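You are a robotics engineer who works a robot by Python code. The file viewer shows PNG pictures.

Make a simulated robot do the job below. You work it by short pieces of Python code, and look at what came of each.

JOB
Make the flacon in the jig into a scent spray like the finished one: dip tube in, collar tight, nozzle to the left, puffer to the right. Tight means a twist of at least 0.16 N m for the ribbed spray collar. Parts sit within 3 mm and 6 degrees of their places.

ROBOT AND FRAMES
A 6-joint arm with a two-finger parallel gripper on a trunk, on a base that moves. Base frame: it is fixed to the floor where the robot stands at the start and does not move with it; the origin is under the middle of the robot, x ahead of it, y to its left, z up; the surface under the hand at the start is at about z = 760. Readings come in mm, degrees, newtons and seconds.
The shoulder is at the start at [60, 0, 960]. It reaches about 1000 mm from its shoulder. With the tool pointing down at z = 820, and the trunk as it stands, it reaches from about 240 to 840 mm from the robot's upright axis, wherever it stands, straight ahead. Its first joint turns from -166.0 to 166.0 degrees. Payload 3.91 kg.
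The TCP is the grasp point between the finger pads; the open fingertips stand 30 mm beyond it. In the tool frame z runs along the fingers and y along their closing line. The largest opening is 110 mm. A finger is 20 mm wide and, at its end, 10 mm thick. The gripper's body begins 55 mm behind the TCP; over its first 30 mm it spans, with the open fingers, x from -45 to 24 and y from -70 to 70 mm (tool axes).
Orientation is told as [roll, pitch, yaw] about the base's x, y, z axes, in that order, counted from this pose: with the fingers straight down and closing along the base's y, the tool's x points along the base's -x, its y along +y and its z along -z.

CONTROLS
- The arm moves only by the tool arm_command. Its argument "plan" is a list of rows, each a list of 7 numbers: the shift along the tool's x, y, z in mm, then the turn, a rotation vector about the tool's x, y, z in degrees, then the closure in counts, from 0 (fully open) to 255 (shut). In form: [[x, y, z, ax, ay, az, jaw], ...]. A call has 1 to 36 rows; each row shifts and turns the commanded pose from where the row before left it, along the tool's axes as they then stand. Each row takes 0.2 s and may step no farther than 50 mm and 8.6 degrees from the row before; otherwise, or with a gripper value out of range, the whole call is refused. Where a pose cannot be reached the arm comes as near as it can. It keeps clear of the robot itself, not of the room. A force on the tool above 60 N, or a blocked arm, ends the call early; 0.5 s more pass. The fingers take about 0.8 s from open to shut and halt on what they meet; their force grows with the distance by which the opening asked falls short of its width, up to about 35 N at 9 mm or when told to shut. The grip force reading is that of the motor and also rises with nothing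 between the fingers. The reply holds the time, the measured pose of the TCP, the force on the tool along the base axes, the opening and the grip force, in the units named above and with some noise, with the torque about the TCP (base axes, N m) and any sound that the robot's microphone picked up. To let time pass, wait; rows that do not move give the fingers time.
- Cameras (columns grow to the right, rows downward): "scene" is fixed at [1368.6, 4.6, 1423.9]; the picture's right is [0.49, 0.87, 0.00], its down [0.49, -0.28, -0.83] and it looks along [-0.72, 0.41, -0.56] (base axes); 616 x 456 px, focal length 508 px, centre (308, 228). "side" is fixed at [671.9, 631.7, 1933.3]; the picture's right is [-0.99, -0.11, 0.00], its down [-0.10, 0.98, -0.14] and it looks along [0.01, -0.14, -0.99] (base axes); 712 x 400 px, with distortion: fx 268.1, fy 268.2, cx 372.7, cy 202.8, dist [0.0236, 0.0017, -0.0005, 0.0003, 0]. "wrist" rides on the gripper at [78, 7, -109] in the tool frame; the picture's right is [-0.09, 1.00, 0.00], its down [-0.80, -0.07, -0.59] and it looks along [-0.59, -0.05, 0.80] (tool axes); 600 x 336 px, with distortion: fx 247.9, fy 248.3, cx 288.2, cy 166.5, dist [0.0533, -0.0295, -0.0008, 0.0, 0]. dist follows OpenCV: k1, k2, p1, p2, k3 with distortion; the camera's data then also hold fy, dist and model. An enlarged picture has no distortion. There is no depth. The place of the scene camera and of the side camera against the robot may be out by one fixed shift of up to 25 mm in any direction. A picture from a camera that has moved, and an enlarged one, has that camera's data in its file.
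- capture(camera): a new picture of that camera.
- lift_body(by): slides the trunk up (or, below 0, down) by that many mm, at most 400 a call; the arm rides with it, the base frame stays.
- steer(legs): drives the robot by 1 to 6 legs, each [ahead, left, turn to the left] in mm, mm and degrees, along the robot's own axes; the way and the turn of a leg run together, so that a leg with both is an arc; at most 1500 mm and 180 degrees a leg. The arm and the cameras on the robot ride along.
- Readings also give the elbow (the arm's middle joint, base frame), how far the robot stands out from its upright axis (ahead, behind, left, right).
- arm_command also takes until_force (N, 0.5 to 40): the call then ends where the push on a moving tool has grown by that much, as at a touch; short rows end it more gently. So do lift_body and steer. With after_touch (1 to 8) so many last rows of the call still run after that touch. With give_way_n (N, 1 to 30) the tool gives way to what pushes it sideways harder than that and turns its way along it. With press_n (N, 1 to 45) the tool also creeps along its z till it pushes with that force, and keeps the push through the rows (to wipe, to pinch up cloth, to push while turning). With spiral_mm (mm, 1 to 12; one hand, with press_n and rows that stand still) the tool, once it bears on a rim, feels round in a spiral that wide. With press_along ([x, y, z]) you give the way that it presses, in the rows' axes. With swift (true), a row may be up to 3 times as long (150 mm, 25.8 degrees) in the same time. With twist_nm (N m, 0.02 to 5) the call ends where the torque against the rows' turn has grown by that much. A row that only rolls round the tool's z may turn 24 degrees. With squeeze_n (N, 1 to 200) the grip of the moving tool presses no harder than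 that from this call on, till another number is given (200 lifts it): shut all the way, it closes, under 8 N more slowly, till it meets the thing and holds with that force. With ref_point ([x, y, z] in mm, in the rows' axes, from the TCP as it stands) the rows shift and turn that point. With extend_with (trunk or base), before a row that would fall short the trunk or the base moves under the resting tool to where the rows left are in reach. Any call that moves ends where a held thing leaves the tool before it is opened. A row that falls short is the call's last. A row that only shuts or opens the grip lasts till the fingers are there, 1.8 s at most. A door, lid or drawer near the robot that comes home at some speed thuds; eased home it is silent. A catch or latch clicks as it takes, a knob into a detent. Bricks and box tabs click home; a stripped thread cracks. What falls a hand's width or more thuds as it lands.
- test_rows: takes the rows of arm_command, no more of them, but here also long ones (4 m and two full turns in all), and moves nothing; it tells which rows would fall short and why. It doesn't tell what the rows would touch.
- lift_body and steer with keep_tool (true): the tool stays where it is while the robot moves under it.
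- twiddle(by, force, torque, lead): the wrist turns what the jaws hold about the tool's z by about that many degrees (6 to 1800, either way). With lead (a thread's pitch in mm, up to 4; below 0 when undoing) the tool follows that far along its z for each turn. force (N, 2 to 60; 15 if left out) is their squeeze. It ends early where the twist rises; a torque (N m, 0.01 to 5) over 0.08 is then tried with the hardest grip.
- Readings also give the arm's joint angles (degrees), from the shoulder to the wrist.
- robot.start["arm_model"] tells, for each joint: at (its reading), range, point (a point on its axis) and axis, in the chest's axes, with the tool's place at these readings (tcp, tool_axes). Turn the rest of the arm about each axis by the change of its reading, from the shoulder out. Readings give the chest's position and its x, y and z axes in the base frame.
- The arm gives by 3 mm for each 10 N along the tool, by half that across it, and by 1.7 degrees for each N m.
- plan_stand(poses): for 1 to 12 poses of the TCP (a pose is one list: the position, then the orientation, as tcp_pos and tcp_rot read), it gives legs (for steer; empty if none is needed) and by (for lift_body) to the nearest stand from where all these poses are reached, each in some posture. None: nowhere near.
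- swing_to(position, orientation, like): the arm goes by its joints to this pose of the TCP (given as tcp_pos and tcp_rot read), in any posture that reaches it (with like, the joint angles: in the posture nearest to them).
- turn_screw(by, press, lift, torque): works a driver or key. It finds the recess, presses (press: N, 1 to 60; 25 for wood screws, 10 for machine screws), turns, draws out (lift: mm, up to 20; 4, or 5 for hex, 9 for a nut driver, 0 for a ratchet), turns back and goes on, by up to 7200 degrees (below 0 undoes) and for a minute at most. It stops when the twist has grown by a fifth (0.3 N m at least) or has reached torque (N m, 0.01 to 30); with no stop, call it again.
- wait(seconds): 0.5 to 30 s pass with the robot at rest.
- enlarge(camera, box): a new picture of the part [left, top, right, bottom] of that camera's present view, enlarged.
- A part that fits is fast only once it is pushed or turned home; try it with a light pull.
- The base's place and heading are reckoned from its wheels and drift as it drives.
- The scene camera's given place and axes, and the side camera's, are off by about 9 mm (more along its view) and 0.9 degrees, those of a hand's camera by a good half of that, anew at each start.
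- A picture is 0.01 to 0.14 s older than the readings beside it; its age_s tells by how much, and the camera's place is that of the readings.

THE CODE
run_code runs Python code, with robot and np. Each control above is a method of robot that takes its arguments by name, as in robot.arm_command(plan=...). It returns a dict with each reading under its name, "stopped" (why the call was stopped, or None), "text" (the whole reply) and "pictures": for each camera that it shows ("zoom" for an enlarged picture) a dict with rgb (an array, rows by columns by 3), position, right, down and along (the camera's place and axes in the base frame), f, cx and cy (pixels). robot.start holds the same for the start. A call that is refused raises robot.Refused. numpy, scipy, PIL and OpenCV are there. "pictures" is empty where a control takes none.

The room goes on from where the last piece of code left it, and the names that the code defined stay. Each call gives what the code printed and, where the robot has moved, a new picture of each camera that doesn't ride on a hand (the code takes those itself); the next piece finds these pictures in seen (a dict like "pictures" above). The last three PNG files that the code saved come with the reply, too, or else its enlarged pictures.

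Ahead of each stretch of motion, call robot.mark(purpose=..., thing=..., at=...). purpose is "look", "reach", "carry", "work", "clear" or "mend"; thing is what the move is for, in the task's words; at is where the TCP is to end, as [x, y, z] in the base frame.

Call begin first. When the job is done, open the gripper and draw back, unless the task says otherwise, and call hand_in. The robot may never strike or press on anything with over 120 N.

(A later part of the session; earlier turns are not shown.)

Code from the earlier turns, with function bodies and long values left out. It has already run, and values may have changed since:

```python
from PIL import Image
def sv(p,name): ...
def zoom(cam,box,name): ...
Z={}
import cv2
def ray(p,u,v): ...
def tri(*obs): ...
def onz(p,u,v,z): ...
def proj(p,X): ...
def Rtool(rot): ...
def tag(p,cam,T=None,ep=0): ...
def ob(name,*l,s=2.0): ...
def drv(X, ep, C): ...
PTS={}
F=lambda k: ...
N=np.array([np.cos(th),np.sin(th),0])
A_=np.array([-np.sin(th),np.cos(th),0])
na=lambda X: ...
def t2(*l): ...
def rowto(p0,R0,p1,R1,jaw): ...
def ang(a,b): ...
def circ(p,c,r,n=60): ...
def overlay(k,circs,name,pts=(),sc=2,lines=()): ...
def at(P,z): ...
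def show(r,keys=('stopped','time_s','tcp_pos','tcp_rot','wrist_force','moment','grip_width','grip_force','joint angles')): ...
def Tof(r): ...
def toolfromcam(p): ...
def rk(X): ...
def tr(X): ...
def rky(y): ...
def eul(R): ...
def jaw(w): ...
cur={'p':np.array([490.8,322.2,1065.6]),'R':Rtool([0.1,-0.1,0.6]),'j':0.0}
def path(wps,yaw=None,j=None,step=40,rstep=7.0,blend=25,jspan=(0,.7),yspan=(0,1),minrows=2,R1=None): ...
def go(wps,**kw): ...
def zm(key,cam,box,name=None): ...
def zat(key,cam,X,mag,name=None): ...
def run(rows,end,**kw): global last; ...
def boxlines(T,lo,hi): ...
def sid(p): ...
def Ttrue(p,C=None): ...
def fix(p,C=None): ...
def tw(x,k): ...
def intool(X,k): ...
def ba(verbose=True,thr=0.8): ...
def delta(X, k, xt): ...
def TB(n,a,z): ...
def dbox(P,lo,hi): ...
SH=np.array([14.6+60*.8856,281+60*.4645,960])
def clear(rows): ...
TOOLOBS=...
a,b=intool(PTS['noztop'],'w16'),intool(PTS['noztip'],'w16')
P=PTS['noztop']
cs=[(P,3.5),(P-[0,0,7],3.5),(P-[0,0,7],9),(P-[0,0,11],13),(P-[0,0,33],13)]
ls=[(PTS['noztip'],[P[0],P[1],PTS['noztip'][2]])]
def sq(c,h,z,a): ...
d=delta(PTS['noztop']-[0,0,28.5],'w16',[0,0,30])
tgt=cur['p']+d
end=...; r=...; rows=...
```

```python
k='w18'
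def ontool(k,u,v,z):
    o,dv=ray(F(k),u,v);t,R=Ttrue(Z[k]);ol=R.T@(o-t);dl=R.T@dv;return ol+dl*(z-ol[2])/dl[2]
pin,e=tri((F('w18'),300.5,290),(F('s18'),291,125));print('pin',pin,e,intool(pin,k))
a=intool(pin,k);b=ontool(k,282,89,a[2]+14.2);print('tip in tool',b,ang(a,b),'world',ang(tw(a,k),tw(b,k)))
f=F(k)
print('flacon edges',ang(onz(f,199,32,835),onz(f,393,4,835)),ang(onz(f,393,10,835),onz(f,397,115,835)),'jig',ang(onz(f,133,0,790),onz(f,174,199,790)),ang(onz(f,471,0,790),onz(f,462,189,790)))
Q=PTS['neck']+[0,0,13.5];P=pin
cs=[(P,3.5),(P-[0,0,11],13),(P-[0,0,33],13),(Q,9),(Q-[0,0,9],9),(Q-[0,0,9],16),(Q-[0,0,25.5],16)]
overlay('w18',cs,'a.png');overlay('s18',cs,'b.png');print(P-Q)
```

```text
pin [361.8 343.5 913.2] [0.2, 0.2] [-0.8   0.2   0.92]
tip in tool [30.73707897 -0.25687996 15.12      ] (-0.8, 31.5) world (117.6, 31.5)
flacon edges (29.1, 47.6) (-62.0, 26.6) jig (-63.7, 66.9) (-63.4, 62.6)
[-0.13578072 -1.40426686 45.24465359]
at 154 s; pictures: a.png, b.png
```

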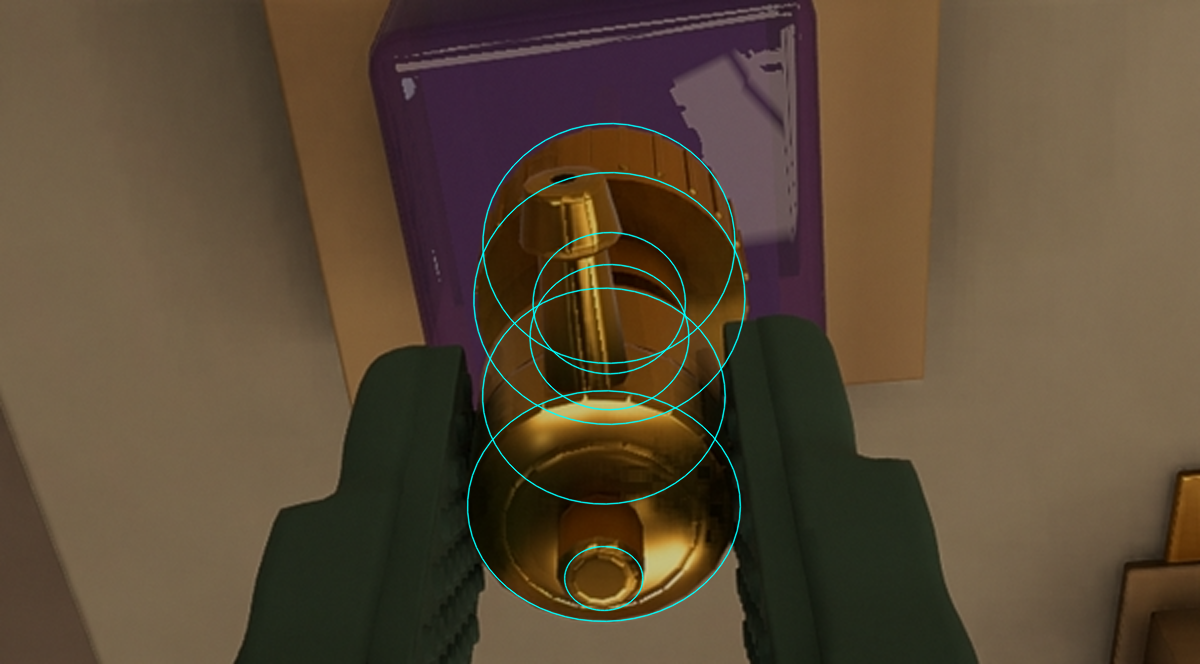

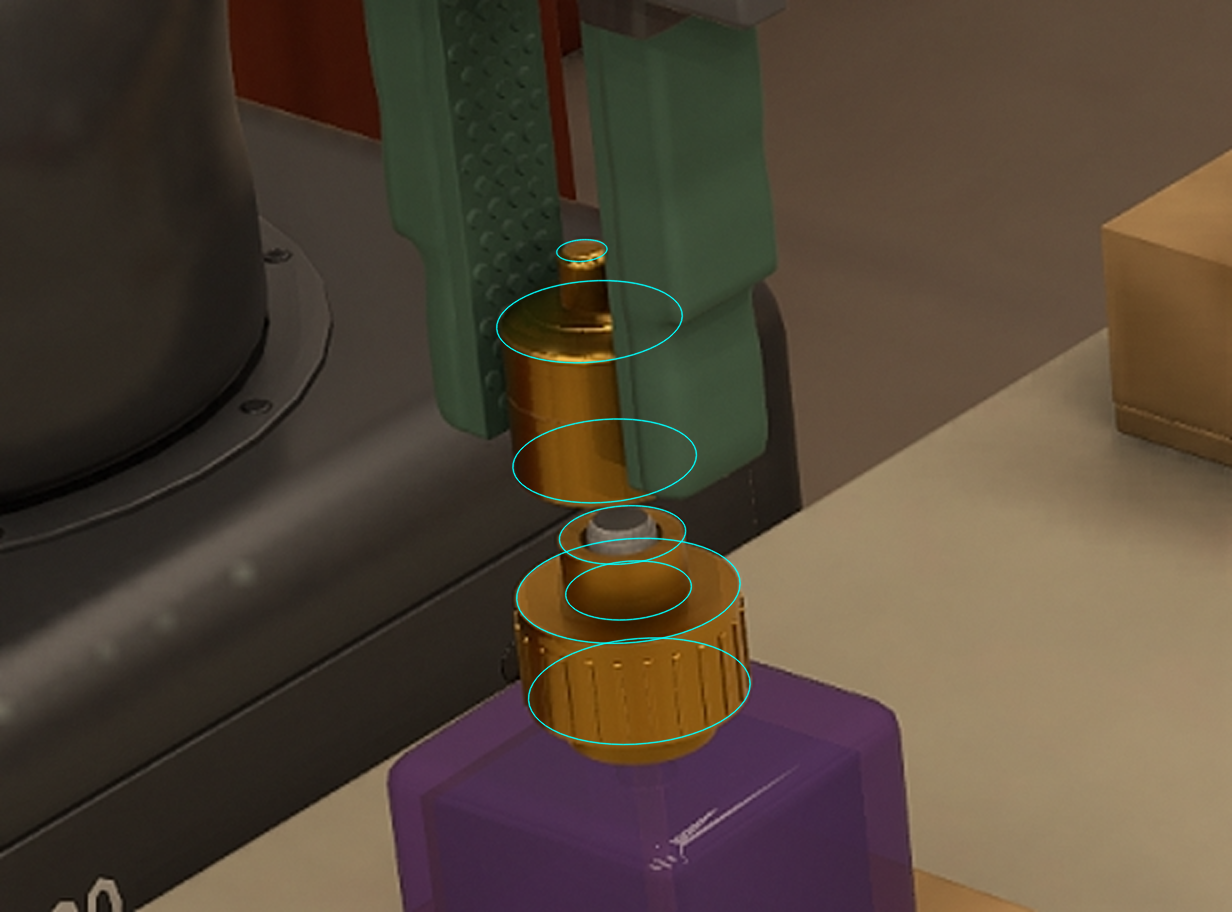

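```python
p=cur['p']+np.array([0.2,1.25,0])
r=go([[p[0],p[1],p[2]-5],[p[0],p[1],p[2]-24]],step=3,until_force=6,blend=2)
zat('s19','scene',PTS['neck']+[0,0,25],8,'a.png')
zat('w19','wrist',PTS['neck']+[-4,8,18],3,'b.png')
```

```text
{'stopped': "stopped in row 7: the force on the tool changed by as much as was asked; the commanded pose now lies on the row's line, as far along as the tool got", 'time_s': 156.4, 'tcp_pos': [358.2, 349.2, 903.1], 'tcp_rot': [-0.2, 0.0, -62.6], 'wrist_force': [-0.6, 0.9, 1.2], 'moment': [0.0, 0.01, 0.0], 'grip_width': 24.7, 'grip_force': 34.6, 'joint angles': [7.3, 14.2, 0.0, 118.4, -0.1, 47.6, 83.1]}
 cmd [359.2 347.2 902.5] [  0.     0.   -62.93]  cam-derived [358.4 347.5 901.4] [-1.30e-01  3.00e-02 -6.27e+01]
 | ["joints allow a turn about the tool's z of: [90.0, -250.0]"]
at 156 s; pictures: scene, side, a.png, b.png
```

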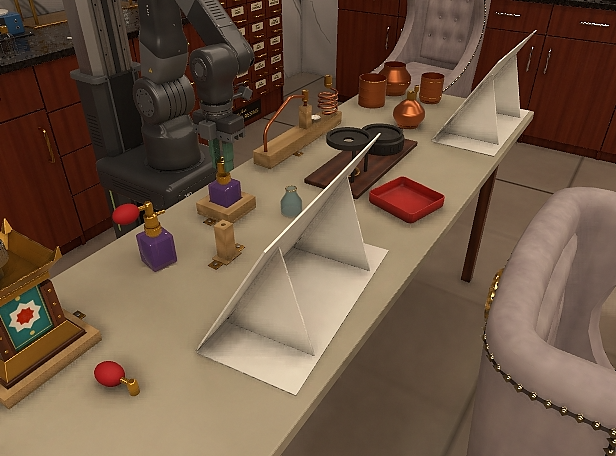

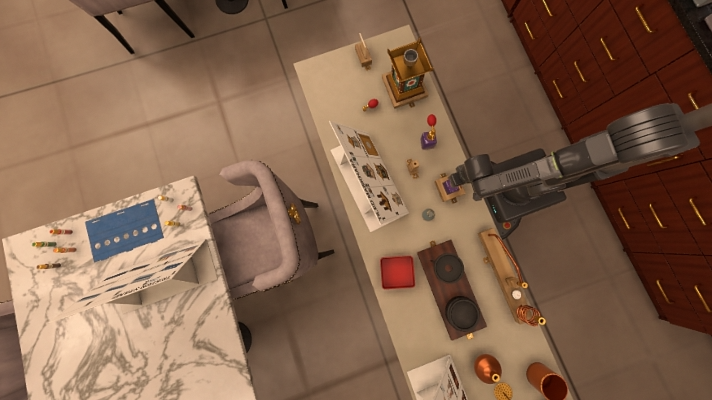

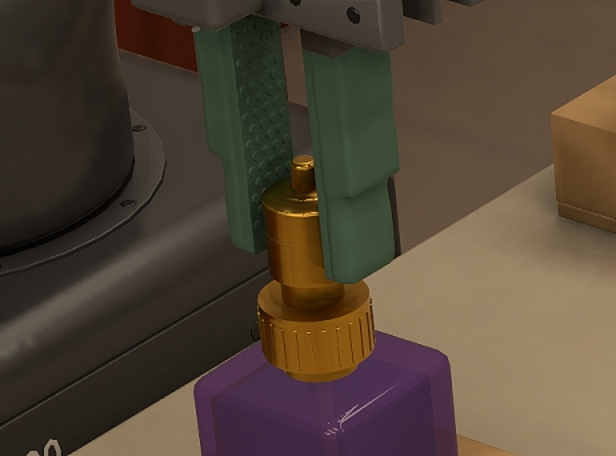

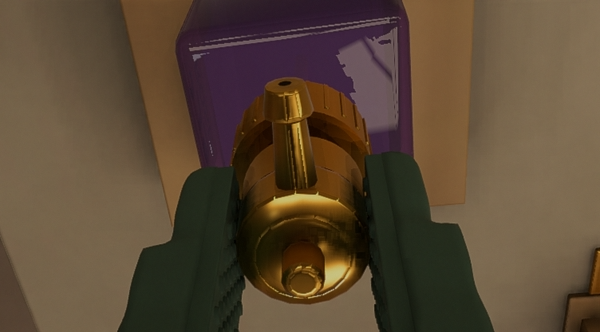

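```python
k='w19'
pin,e=tri((F('w19'),303.5,284),(F('s19'),303.5,160));print('pin',pin,e,intool(pin,k))
Q=PTS['neck']+[0,0,13.5];P=pin
cs=[(P,3.5),(P-[0,0,11],13),(P-[0,0,33],13),(Q-[0,0,9],9),(Q-[0,0,9],16),(Q-[0,0,25.5],16)]
overlay('w19',cs,'a.png');overlay('s19',cs,'b.png');print(P-Q)
```

```text
pin [362.1 345.7 902. ] [0.5, 0.5] [ 0.48  0.52 -0.63]
[ 0.16421928  0.79573314 34.04465359]
at 156 s; pictures: a.png, b.png
```

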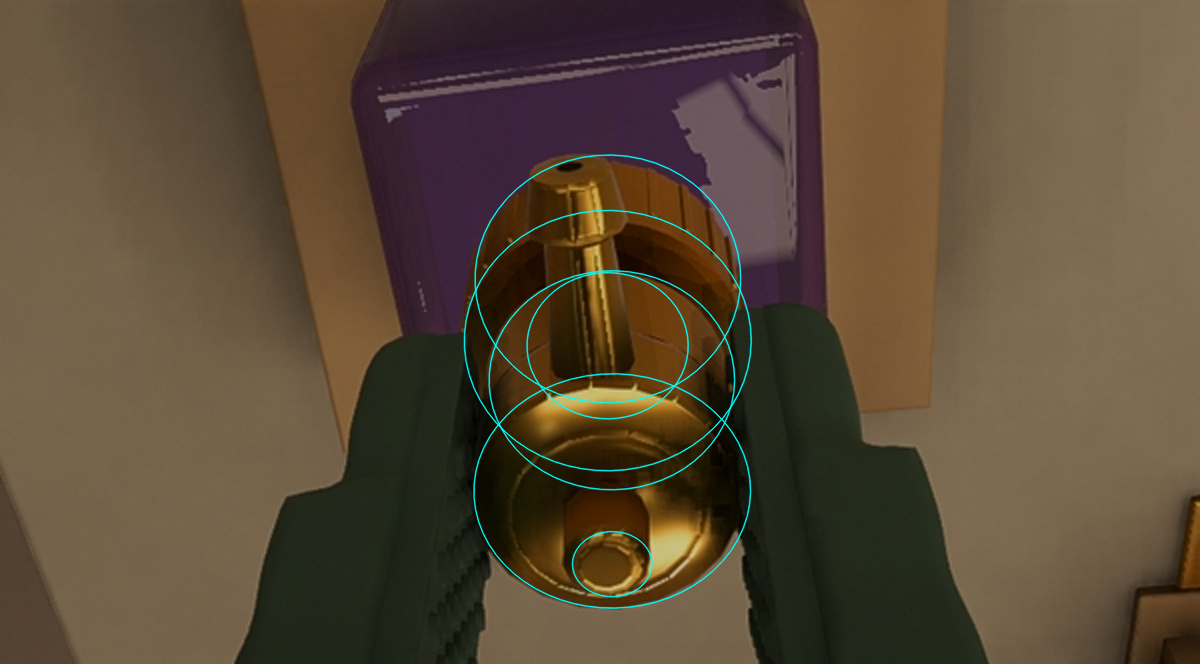

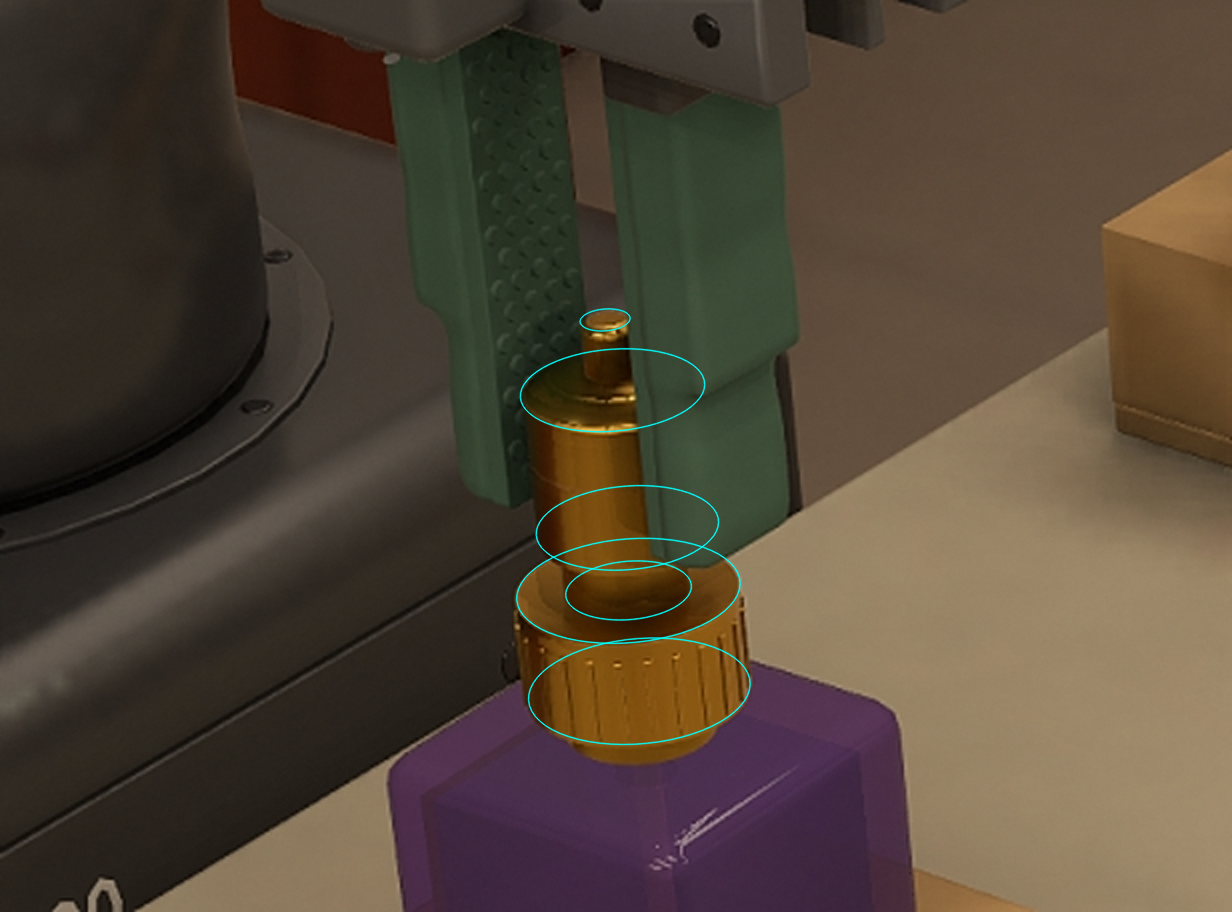

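```python
robot.mark(purpose='work',thing='nozzle',at=[359.1,346.3,893.])
p=cur['p']+np.array([-0.15,-0.9,0])
rows=[rowto(cur['p'],cur['R'],p,cur['R'],255),[0,0,0,0,0,0,255]]+[[0,0,1.5,0,0,0,255]]*10
r=run(rows,{'p':p-[0,0,15]},until_force=16)
zat('s20','scene',PTS['neck']+[0,0,25],8,'a.png')
zat('w20','wrist',PTS['neck']+[-4,8,15],3,'b.png')
```

```text
{'stopped': "stopped in row 12: the force on the tool changed by as much as was asked; the commanded pose now lies on the row's line, as far along as the tool got", 'time_s': 159.5, 'tcp_pos': [358.0, 346.8, 894.8], 'tcp_rot': [-0.1, 0.1, -63.1], 'wrist_force': [-2.3, 0.3, 1.1], 'moment': [0.08, 0.02, 0.01], 'grip_width': 24.7, 'grip_force': 35.2, 'joint angles': [7.6, 15.4, 0.0, 119.0, 0.1, 45.7, 83.1]}
 cmd [359.  346.4 894.5] [  0.     0.   -62.93]  cam-derived [358.4 347.8 893.6] [ -0.17   0.08 -63.26]
 | ["joints allow a turn about the tool's z of: [90.0, -250.0]", 'heard: snap']
at 160 s; pictures: scene, side, a.png, b.png
```

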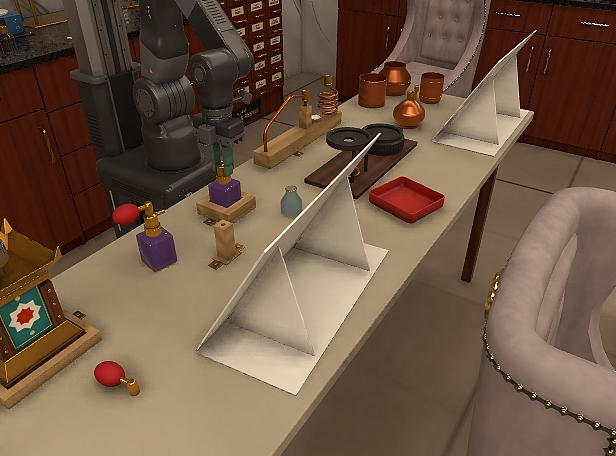

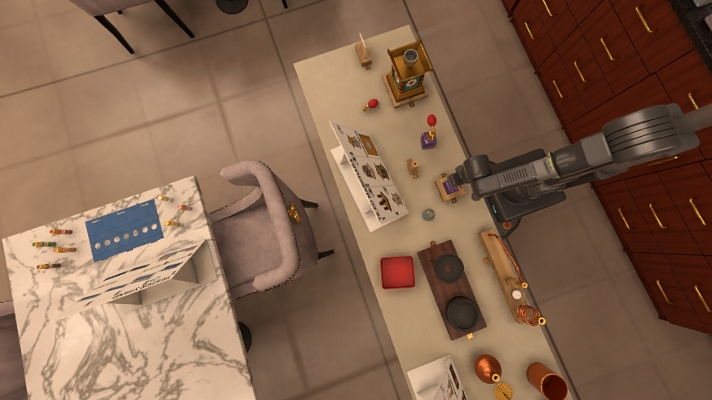

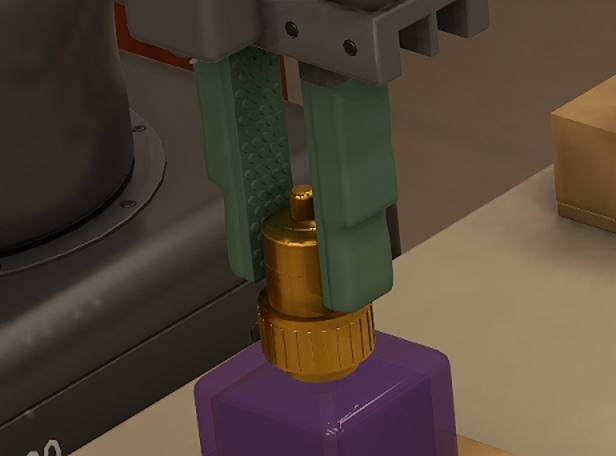

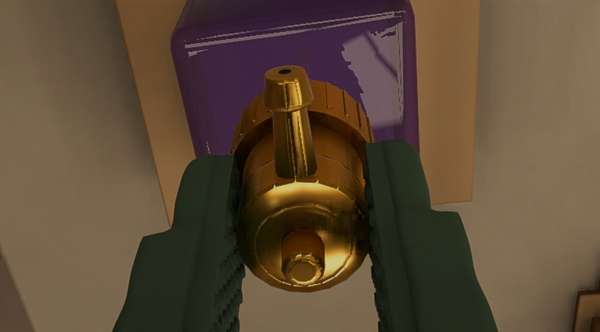

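```python
k='w20'
Q=PTS['neck']+[0,0,13.5];P=PTS['neck']+[0,0,13.5-9+33.5]
cs=[(P,3.5),(P-[0,0,11],13),(P-[0,0,33],13),(Q-[0,0,9],16),(Q-[0,0,25.5],16)]
overlay('s20',cs,'a.png')
a=ontool(k,303.5,270,0.9);b=ontool(k,285,71,15.1);print(a,b,'spout',ang(tw(a,k),tw(b,k)))
f=F(k);print('flacon sides',ang(onz(f,171,45,833),onz(f,198,150,833)),ang(onz(f,414,20,833),onz(f,419,145,833)),'jig',ang(onz(f,114,0,790),onz(f,167,228,790)),ang(onz(f,480,0,790),onz(f,471,200,790)))
zat('w20f','wrist',PTS['neck']+[-8,16,-15],3)
overlay('w20f',[],'b.png',lines=sq(PTS['neck'],27,833,26.8)+sq(PTS['neck'],49.5,790,26.8)+[(PTS['neck']+[0,0,24],PTS['neck']+[0,0,24]+31.5*A_)])
zat('sP','scene',PTS['puftop']+[-20,-14,-10],6);zat('dP','side',PTS['puftop']+[-20,-14,-10],8)
P=PTS['puftop'];overlay('sP',[(P,4.5),(P-[0,0,4],8),(P-[0,0,26],8)],'c.png',pts=[PTS['pufbulb']])
```

```text
[-0.52132158  0.06795304  0.9       ] [30.78715356 -0.25205151 15.1       ] spout (116.8, 31.3)
flacon sides (-60.5, 26.4) (-61.5, 30.4) jig (-63.9, 74.1) (-63.5, 62.8)
at 160 s; pictures: a.png, b.png, c.png
```

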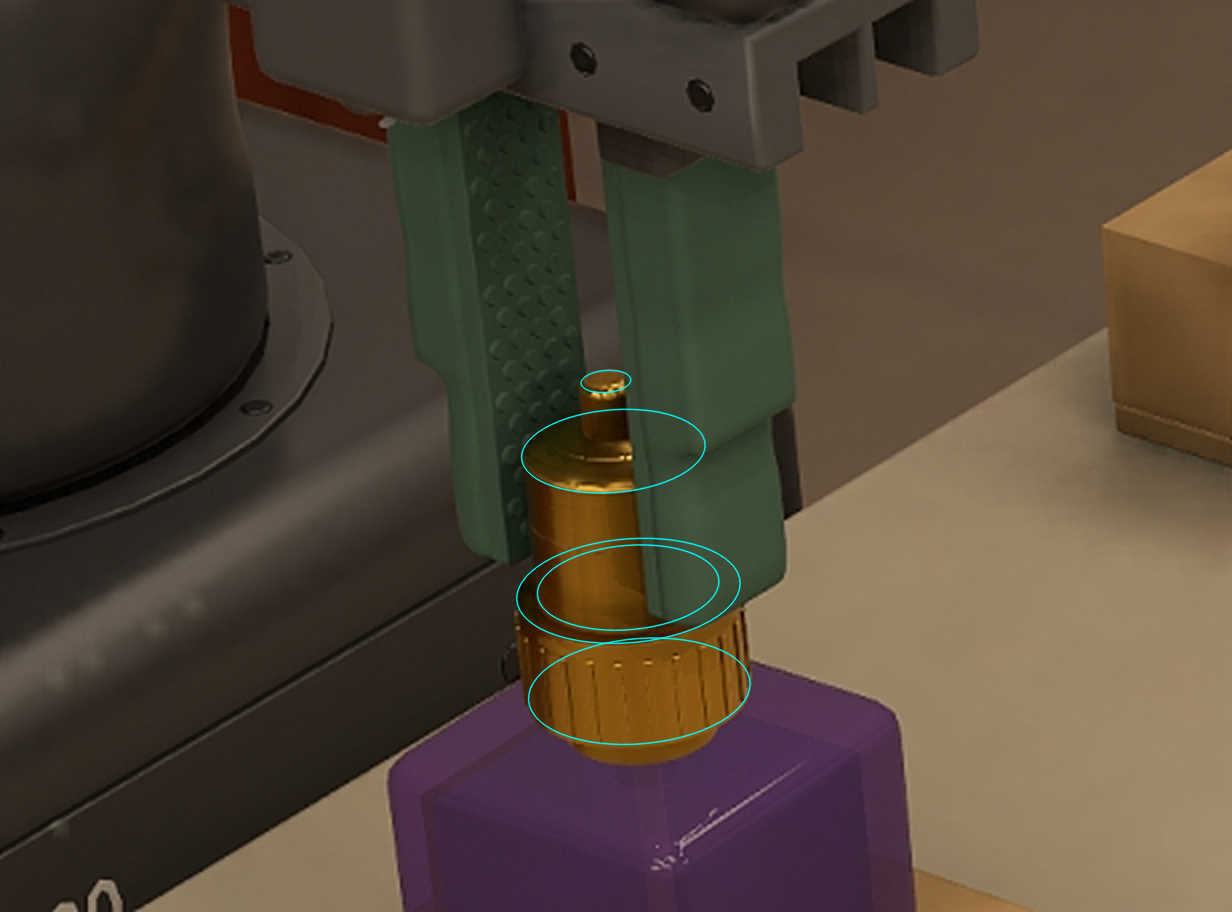

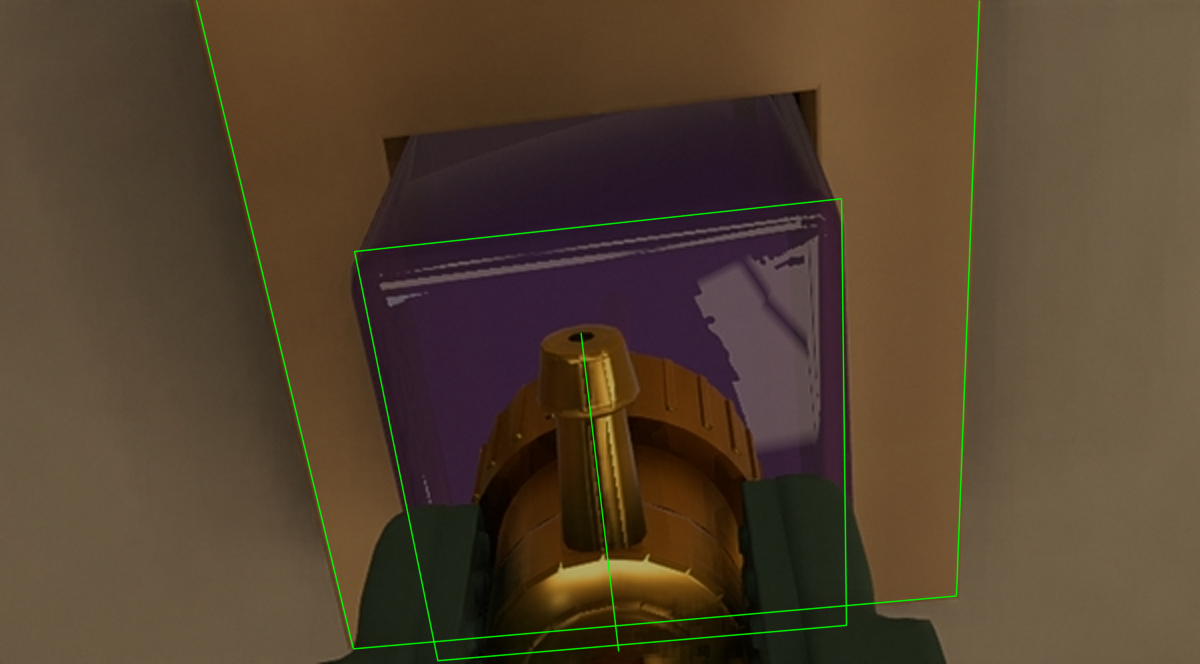

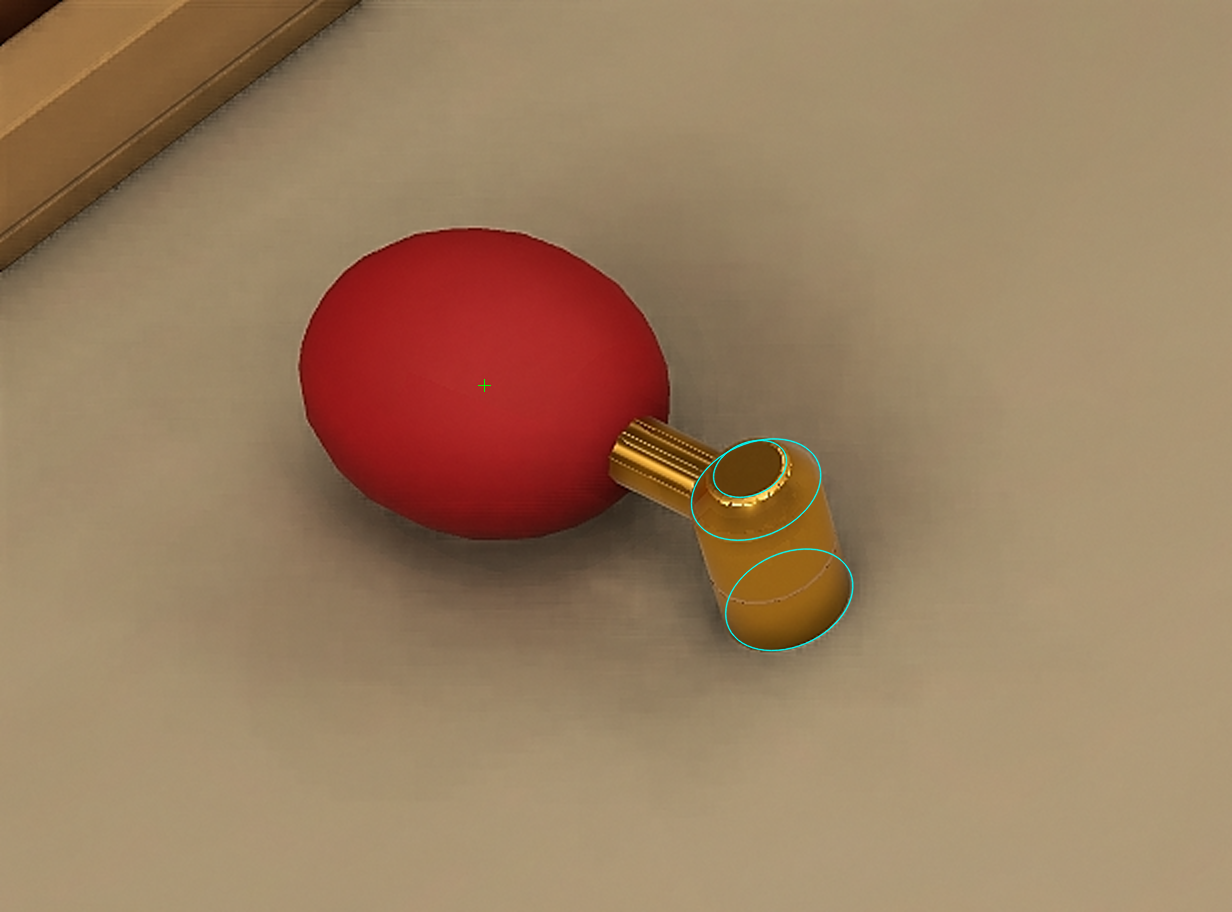

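```python
def topdown(k,z,name=None,half=45,res=6):
    f=F(k);g=np.arange(-half,half,1/res);U,V=np.meshgrid(g,g)
    X=PTS['neck'][None,None,:]*[1,1,0]+[0,0,z]+(-U)[...,None]*A_+(-V)[...,None]*N
    d=X-f['position'];w=d@f['along'];mx=f['cx']+f['f']*(d@f['right'])/w;my=f['cy']+f['f']*(d@f['down'])/w
    im=cv2.remap(np.ascontiguousarray(f['rgb']),mx.astype(np.float32),my.astype(np.float32),cv2.INTER_CUBIC)
    im=np.clip(im*1.5,0,255).astype(np.uint8)
    for s in(-24,24,0):
        c=int((half+s)*res);im[c,::3]=(0,255,0);im[::3,c]=(0,255,0)
    return im
Image.fromarray(np.vstack([np.hstack([topdown(k,835.5) for k in ks]) for ks in(['w5','w12','w13'],['w14','w15','w20f'])])).save('a.png')
```

```text
at 160 s; pictures: a.png
```

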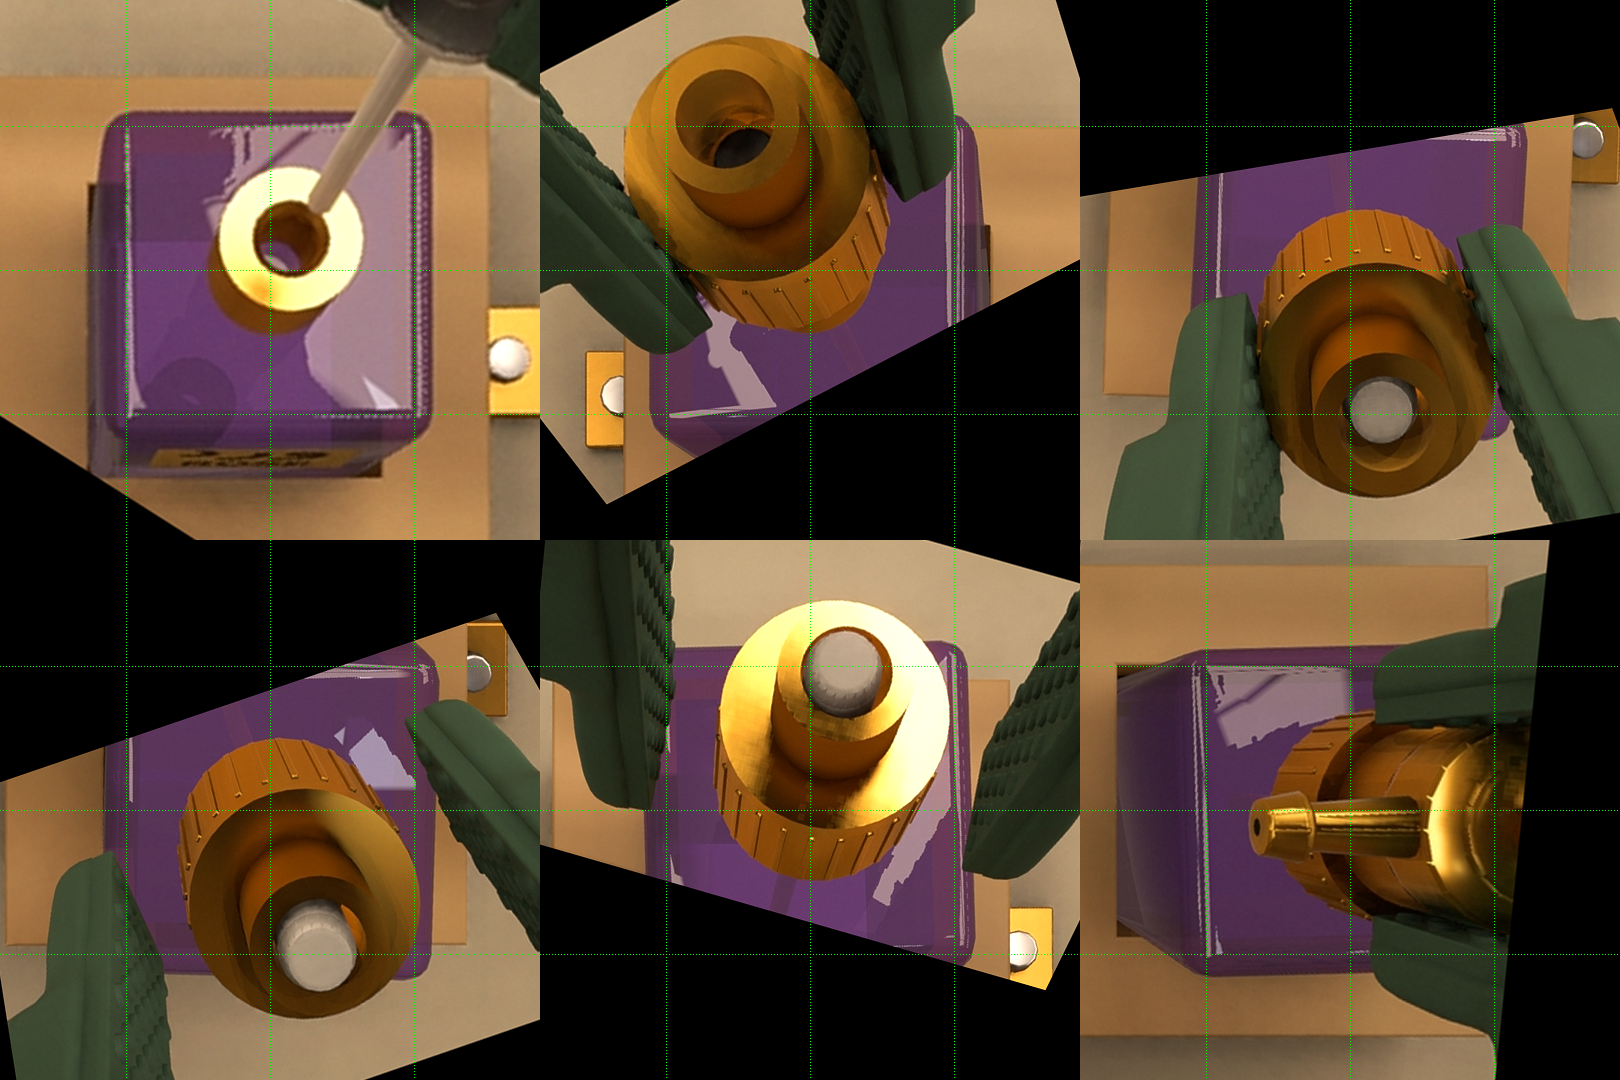

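```python
PF=rk(PTS['puftop']);print(PF,np.linalg.norm((PF-SH)[:2]),ang(PTS['puftop'],PTS['pufbulb']))
p=cur['p'].copy();j0=cur['j'];cur['j']=jaw(40)
rows,end=path([[p[0],p[1],975],[660,115,975],[PF[0],PF[1],900],[PF[0],PF[1],838]],yaw=rky(-144.5),yspan=(.1,.85),j=jaw(36),blend=[40,70,40],step=44)
cur['j']=j0
print(len(rows),clear(rows),robot.test_rows(plan=rows)['text'])
```

```text
[783.48341056  23.09133624 784.02105089] 770.6904698927739 (-144.6, 46.0)
18 {} every row is in reach
at 160 s; pictures: scene, side
```

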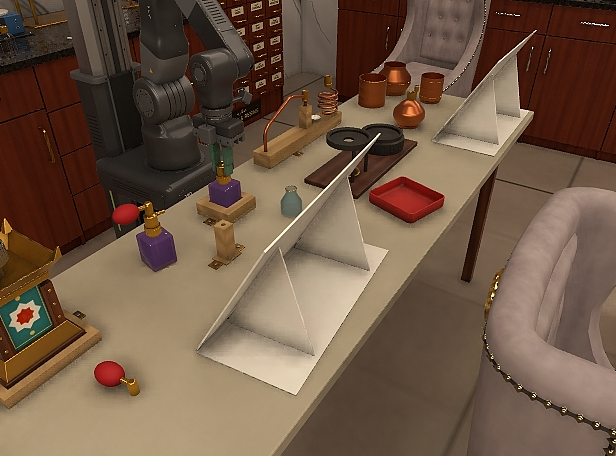

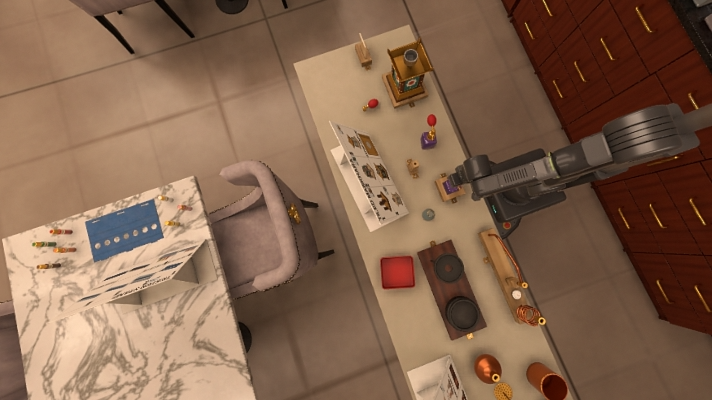

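```python
robot.mark(purpose='clear',thing='nozzle',at=[float(p[0]),float(p[1]),960.])
r=run([[0,0,0,0,0,0,jaw(40)]],{'j':jaw(40)})
rows,end=path([[p[0],p[1],975],[660,115,975],[PF[0],PF[1],900],[PF[0],PF[1],838]],yaw=rky(-144.5),yspan=(.1,.85),blend=[40,70,40],step=44)
robot.mark(purpose='reach',thing='puffer',at=[float(PF[0]),float(PF[1]),794.])
r=run(rows,end)
zat('w21','wrist',PTS['puftop']+[-14,-10,-8],3,'a.png')
zat('s21','scene',PTS['puftop']+[-14,-10,15],6,'b.png')
zat('s21n','scene',PTS['neck']+[0,0,15],8)
zat('d21n','side',PTS['neck']+[0,0,0],9,'c.png')
```

```text
{'stopped': None, 'time_s': 160.1, 'tcp_pos': [358.4, 346.8, 894.6], 'tcp_rot': [-0.1, 0.1, -63.1], 'wrist_force': [0.0, 0.3, -0.7], 'moment': [-0.03, 0.01, 0.02], 'grip_width': 39.7, 'grip_force': 0.1, 'joint angles': [7.7, 15.5, 0.0, 119.0, 0.1, 45.7, 83.1]}
 cmd [359.  346.4 894.5] [  0.     0.   -62.93]  cam-derived [358.9 347.7 893.5] [ -0.18   0.1  -63.26]
 | ['mean force: [-0.39, -0.09, 0.18]', "joints allow a turn about the tool's z of: [90.0, -250.0]"]
{'stopped': None, 'time_s': 165.0, 'tcp_pos': [783.1, 24.1, 839.0], 'tcp_rot': [0.0, 0.0, -144.0], 'wrist_force': [0.7, 0.7, -0.4], 'moment': [0.02, -0.03, 0.03], 'grip_width': 39.7, 'grip_force': 0.0, 'joint angles': [44.6, 77.0, 0.0, 14.7, 0.0, 88.1, 127.1]}
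 cmd [783.5  23.1 838. ] [   0.      0.   -143.93]  cam-derived [782.3  24.1 837.8] [-4.00e-02 -2.00e-02 -1.44e+02]
 | ["joints allow a turn about the tool's z of: [40.0, -300.0]"]
at 165 s; pictures: scene, side, a.png, b.png, c.png
```

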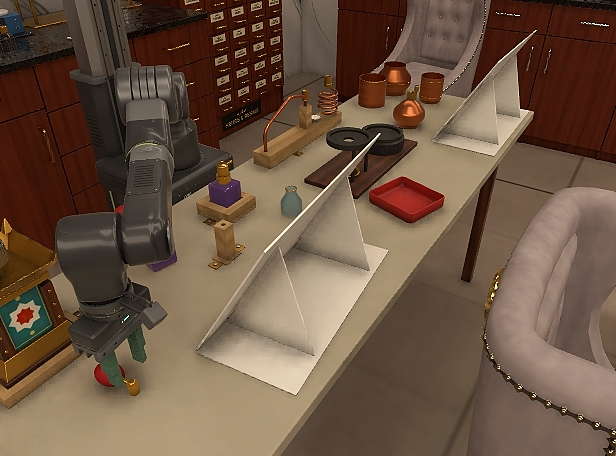

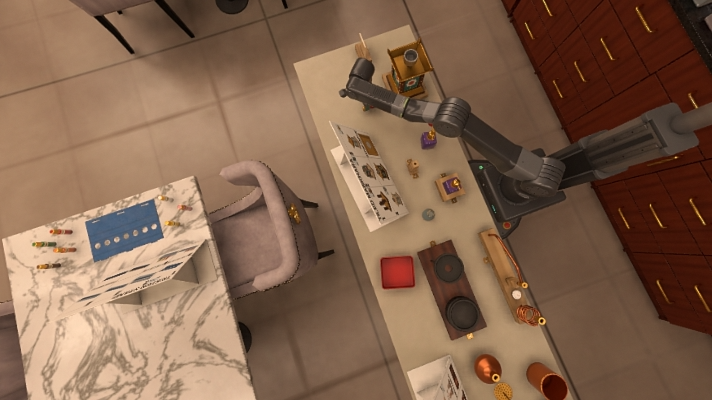

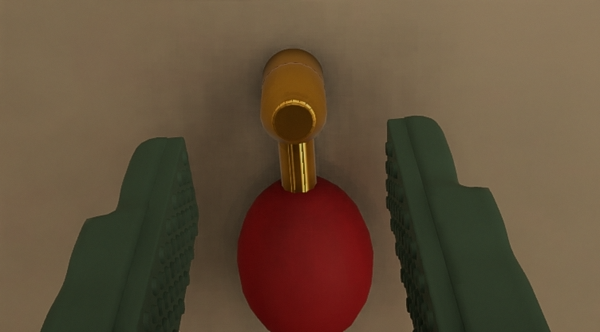

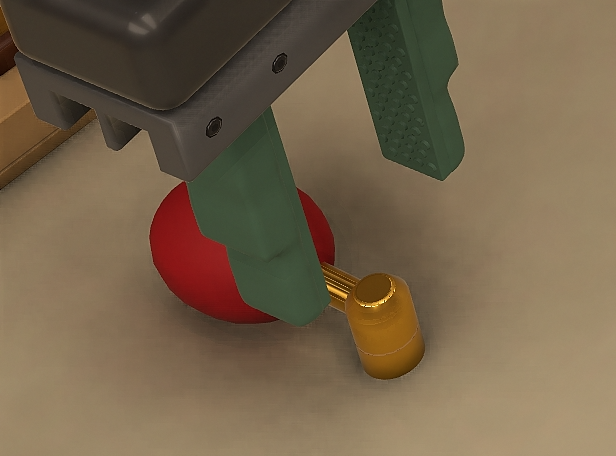

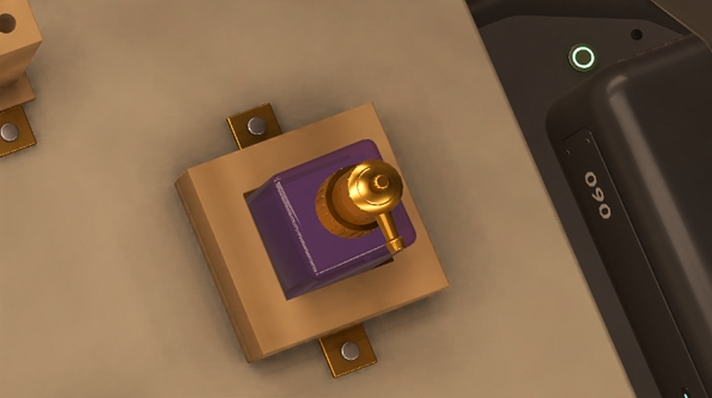

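```python
ob('puftop',('w21',294,122.5),('s21',373,289),s=1.5)
TOOLOBS+=[((8.8,-20.55,30),'w21',183,138,3),((8.8,20.55,30),'w21',387,120,3),((8.8,20.55,30),'s21',443,181,2),((-8.8,20.55,30),'s21',385,157,2),((8.8,-20.55,30),'s21',331,302,2)]
zat('w21b','wrist',PTS['puftop']+[-24,-17,-8],2.5)
ba()
k='w21';a=intool(PTS['puftop'],k);b=intool(PTS['pufbulb'],k);print(a,b,ang(a,b))
P=PTS['puftop'];B=PTS['pufbulb']
cs=[(P,4.5),(P-[0,0,4],8),(P-[0,0,26],8),(B,17.5)]
overlay('w21b',cs,'a.png',lines=[([P[0],P[1],B[2]],B)]);overlay('s21',cs,'b.png')
```

```text
scene [-4.11, -8.27, -12.18, -0.0, 0.39, -0.26]
side [7.71, -12.39, 15.47, -0.03, 0.3, 0.51]
wrist [-3.04, -0.31, 0.96, 0.59, 0.02, 0.66]
drv [-0.27  0.97 -0.51] cost 568.7 n 344
{'collar': [536.8, 19.2, 783.6], 'fintop': [477.3, 145.5, 903.4], 'n_collar': [621.2, 39.1, 784.2], 'n_knob': [361.3, 345.7, 871.2], 'neck': [360.7, 345.3, 854.6], 'noztip': [471.1, 943.3, 776.9], 'noztop': [464.2, 974.1, 791.1], 'pufbulb': [744.6, -10.2, 775.2], 'puftop': [780.8, 16.3, 780.4], 'scrL': [514.1, 307.6, 763.4]}
[('puftop', 'd_fin', [1.9, 0.5]), ('cardR', 'd_card', [-0.7, 0.9]), ('vase', 'd_card', [-0.1, 1.6]), ('jscrL', 'd_fla', [-1.2, 0.0]), ('n_collar', 'd8c', [-0.5, -2.0]), ('puftop', 'd8c', [1.6, 0.3]), ('fintop', 'd8c', [-1.0, -0.6]), ((-8.8, -55.7, 30.0), 'w_fL', [-0.3, -1.5]), ((8.8, 63.0, 30.0), 'd_fla', [-1.3, -1.2]), ((8.8, 15.7, 30.0), 's3', [0.8, -1.2]), ((-8.8, 26.7, 30.0), 's7', [-1.0, -1.1]), ((-8.8, 23.7, 30.0), 's16', [-1.0, 0.7]), ((8.8, 20.55, 30.0), 's21', [-28.3, 27.8]), ((-8.8, 20.55, 30.0), 's21', [-28.0, 28.2]), ((8.8, -20.55, 30.0), 's21', [32.7, -37.9])]
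[-3.53  1.77 58.94] [-48.44   2.37  64.22] (179.2, 44.9)
at 165 s; pictures: a.png, b.png
```

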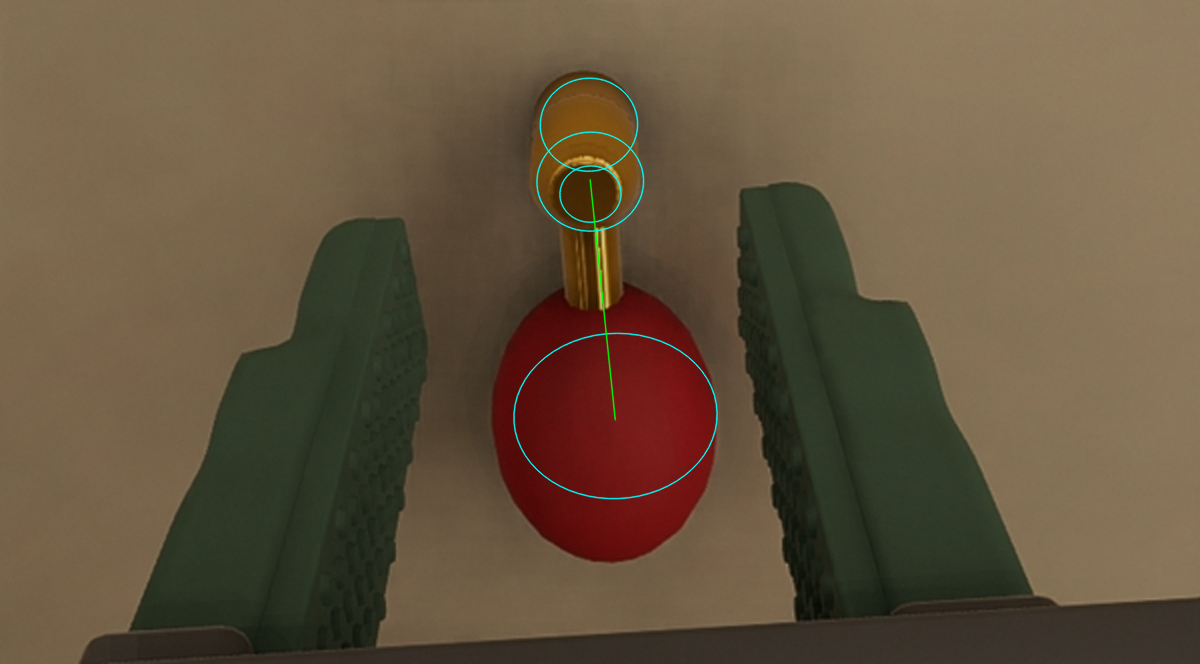

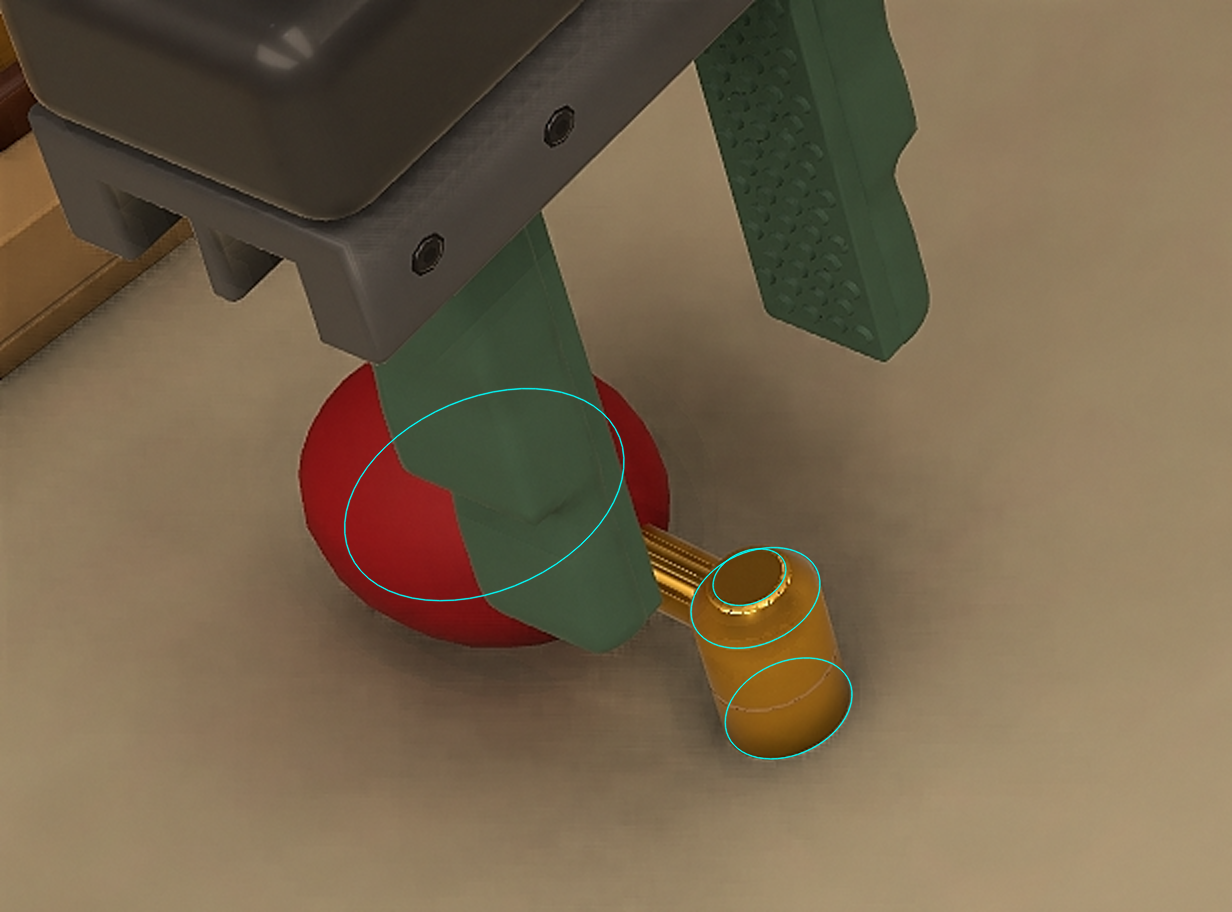

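```python
TOOLOBS[:]=[((x[0],-x[1],x[2]) if k=='s21' else x,k,u,v,s) for x,k,u,v,s in TOOLOBS]
ob('pufbulb',('w21b',302.5,211),s=2)
ba(False);ba()
k='w21';a=intool(PTS['puftop'],k);b=intool(PTS['pufbulb'],k);print(a,b,ang(a,b))
P=PTS['puftop'];B=PTS['pufbulb']
cs=[(P,4.5),(P-[0,0,4],8),(P-[0,0,26],8),(B,18.5)]
overlay('w21b',cs,'a.png',lines=[([P[0],P[1],B[2]],B)])
```

```text
scene [-7.46, -7.28, -6.75, -0.03, 0.03, -0.24]
side [1.07, -11.08, 16.37, -0.09, -0.08, 0.55]
wrist [-2.39, -0.43, 1.31, 0.58, -0.25, 0.65]
drv [ 0.36  0.99 -0.53] cost 38.2 n 346
{'collar': [537.8, 19.4, 784.1], 'fintop': [478.0, 145.6, 903.7], 'n_collar': [622.0, 39.4, 785.1], 'n_knob': [362.1, 345.7, 870.7], 'neck': [362.1, 345.0, 854.4], 'noztip': [472.0, 942.9, 776.7], 'noztop': [465.1, 973.7, 790.9], 'pufbulb': [746.3, -9.8, 777.7], 'puftop': [783.8, 16.5, 784.8], 'scrL': [515.5, 307.6, 763.9]}
[('mscr', 'd_fin', [-0.0, 0.9]), ('vase', 'd_card', [-0.3, 1.4]), ('jscrL', 'd_fla', [-1.1, -0.1]), ('n_collar', 'd8c', [0.2, -1.3]), ('fintop', 'd8c', [-0.9, -0.5]), ((-8.8, -55.7, 30.0), 'w_fL', [-0.3, -1.5]), ((8.8, 63.0, 30.0), 'd_fla', [-1.6, -1.4]), ((8.8, 15.7, 30.0), 's3', [0.8, -1.2]), ((-8.8, 26.7, 30.0), 's7', [-0.9, -0.9]), ((-8.8, 23.7, 30.0), 's16', [-0.9, 0.5])]
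[-0.35  1.2  52.38] [-46.1    0.84  59.49] (-179.5, 45.8)
at 165 s; pictures: a.png
```

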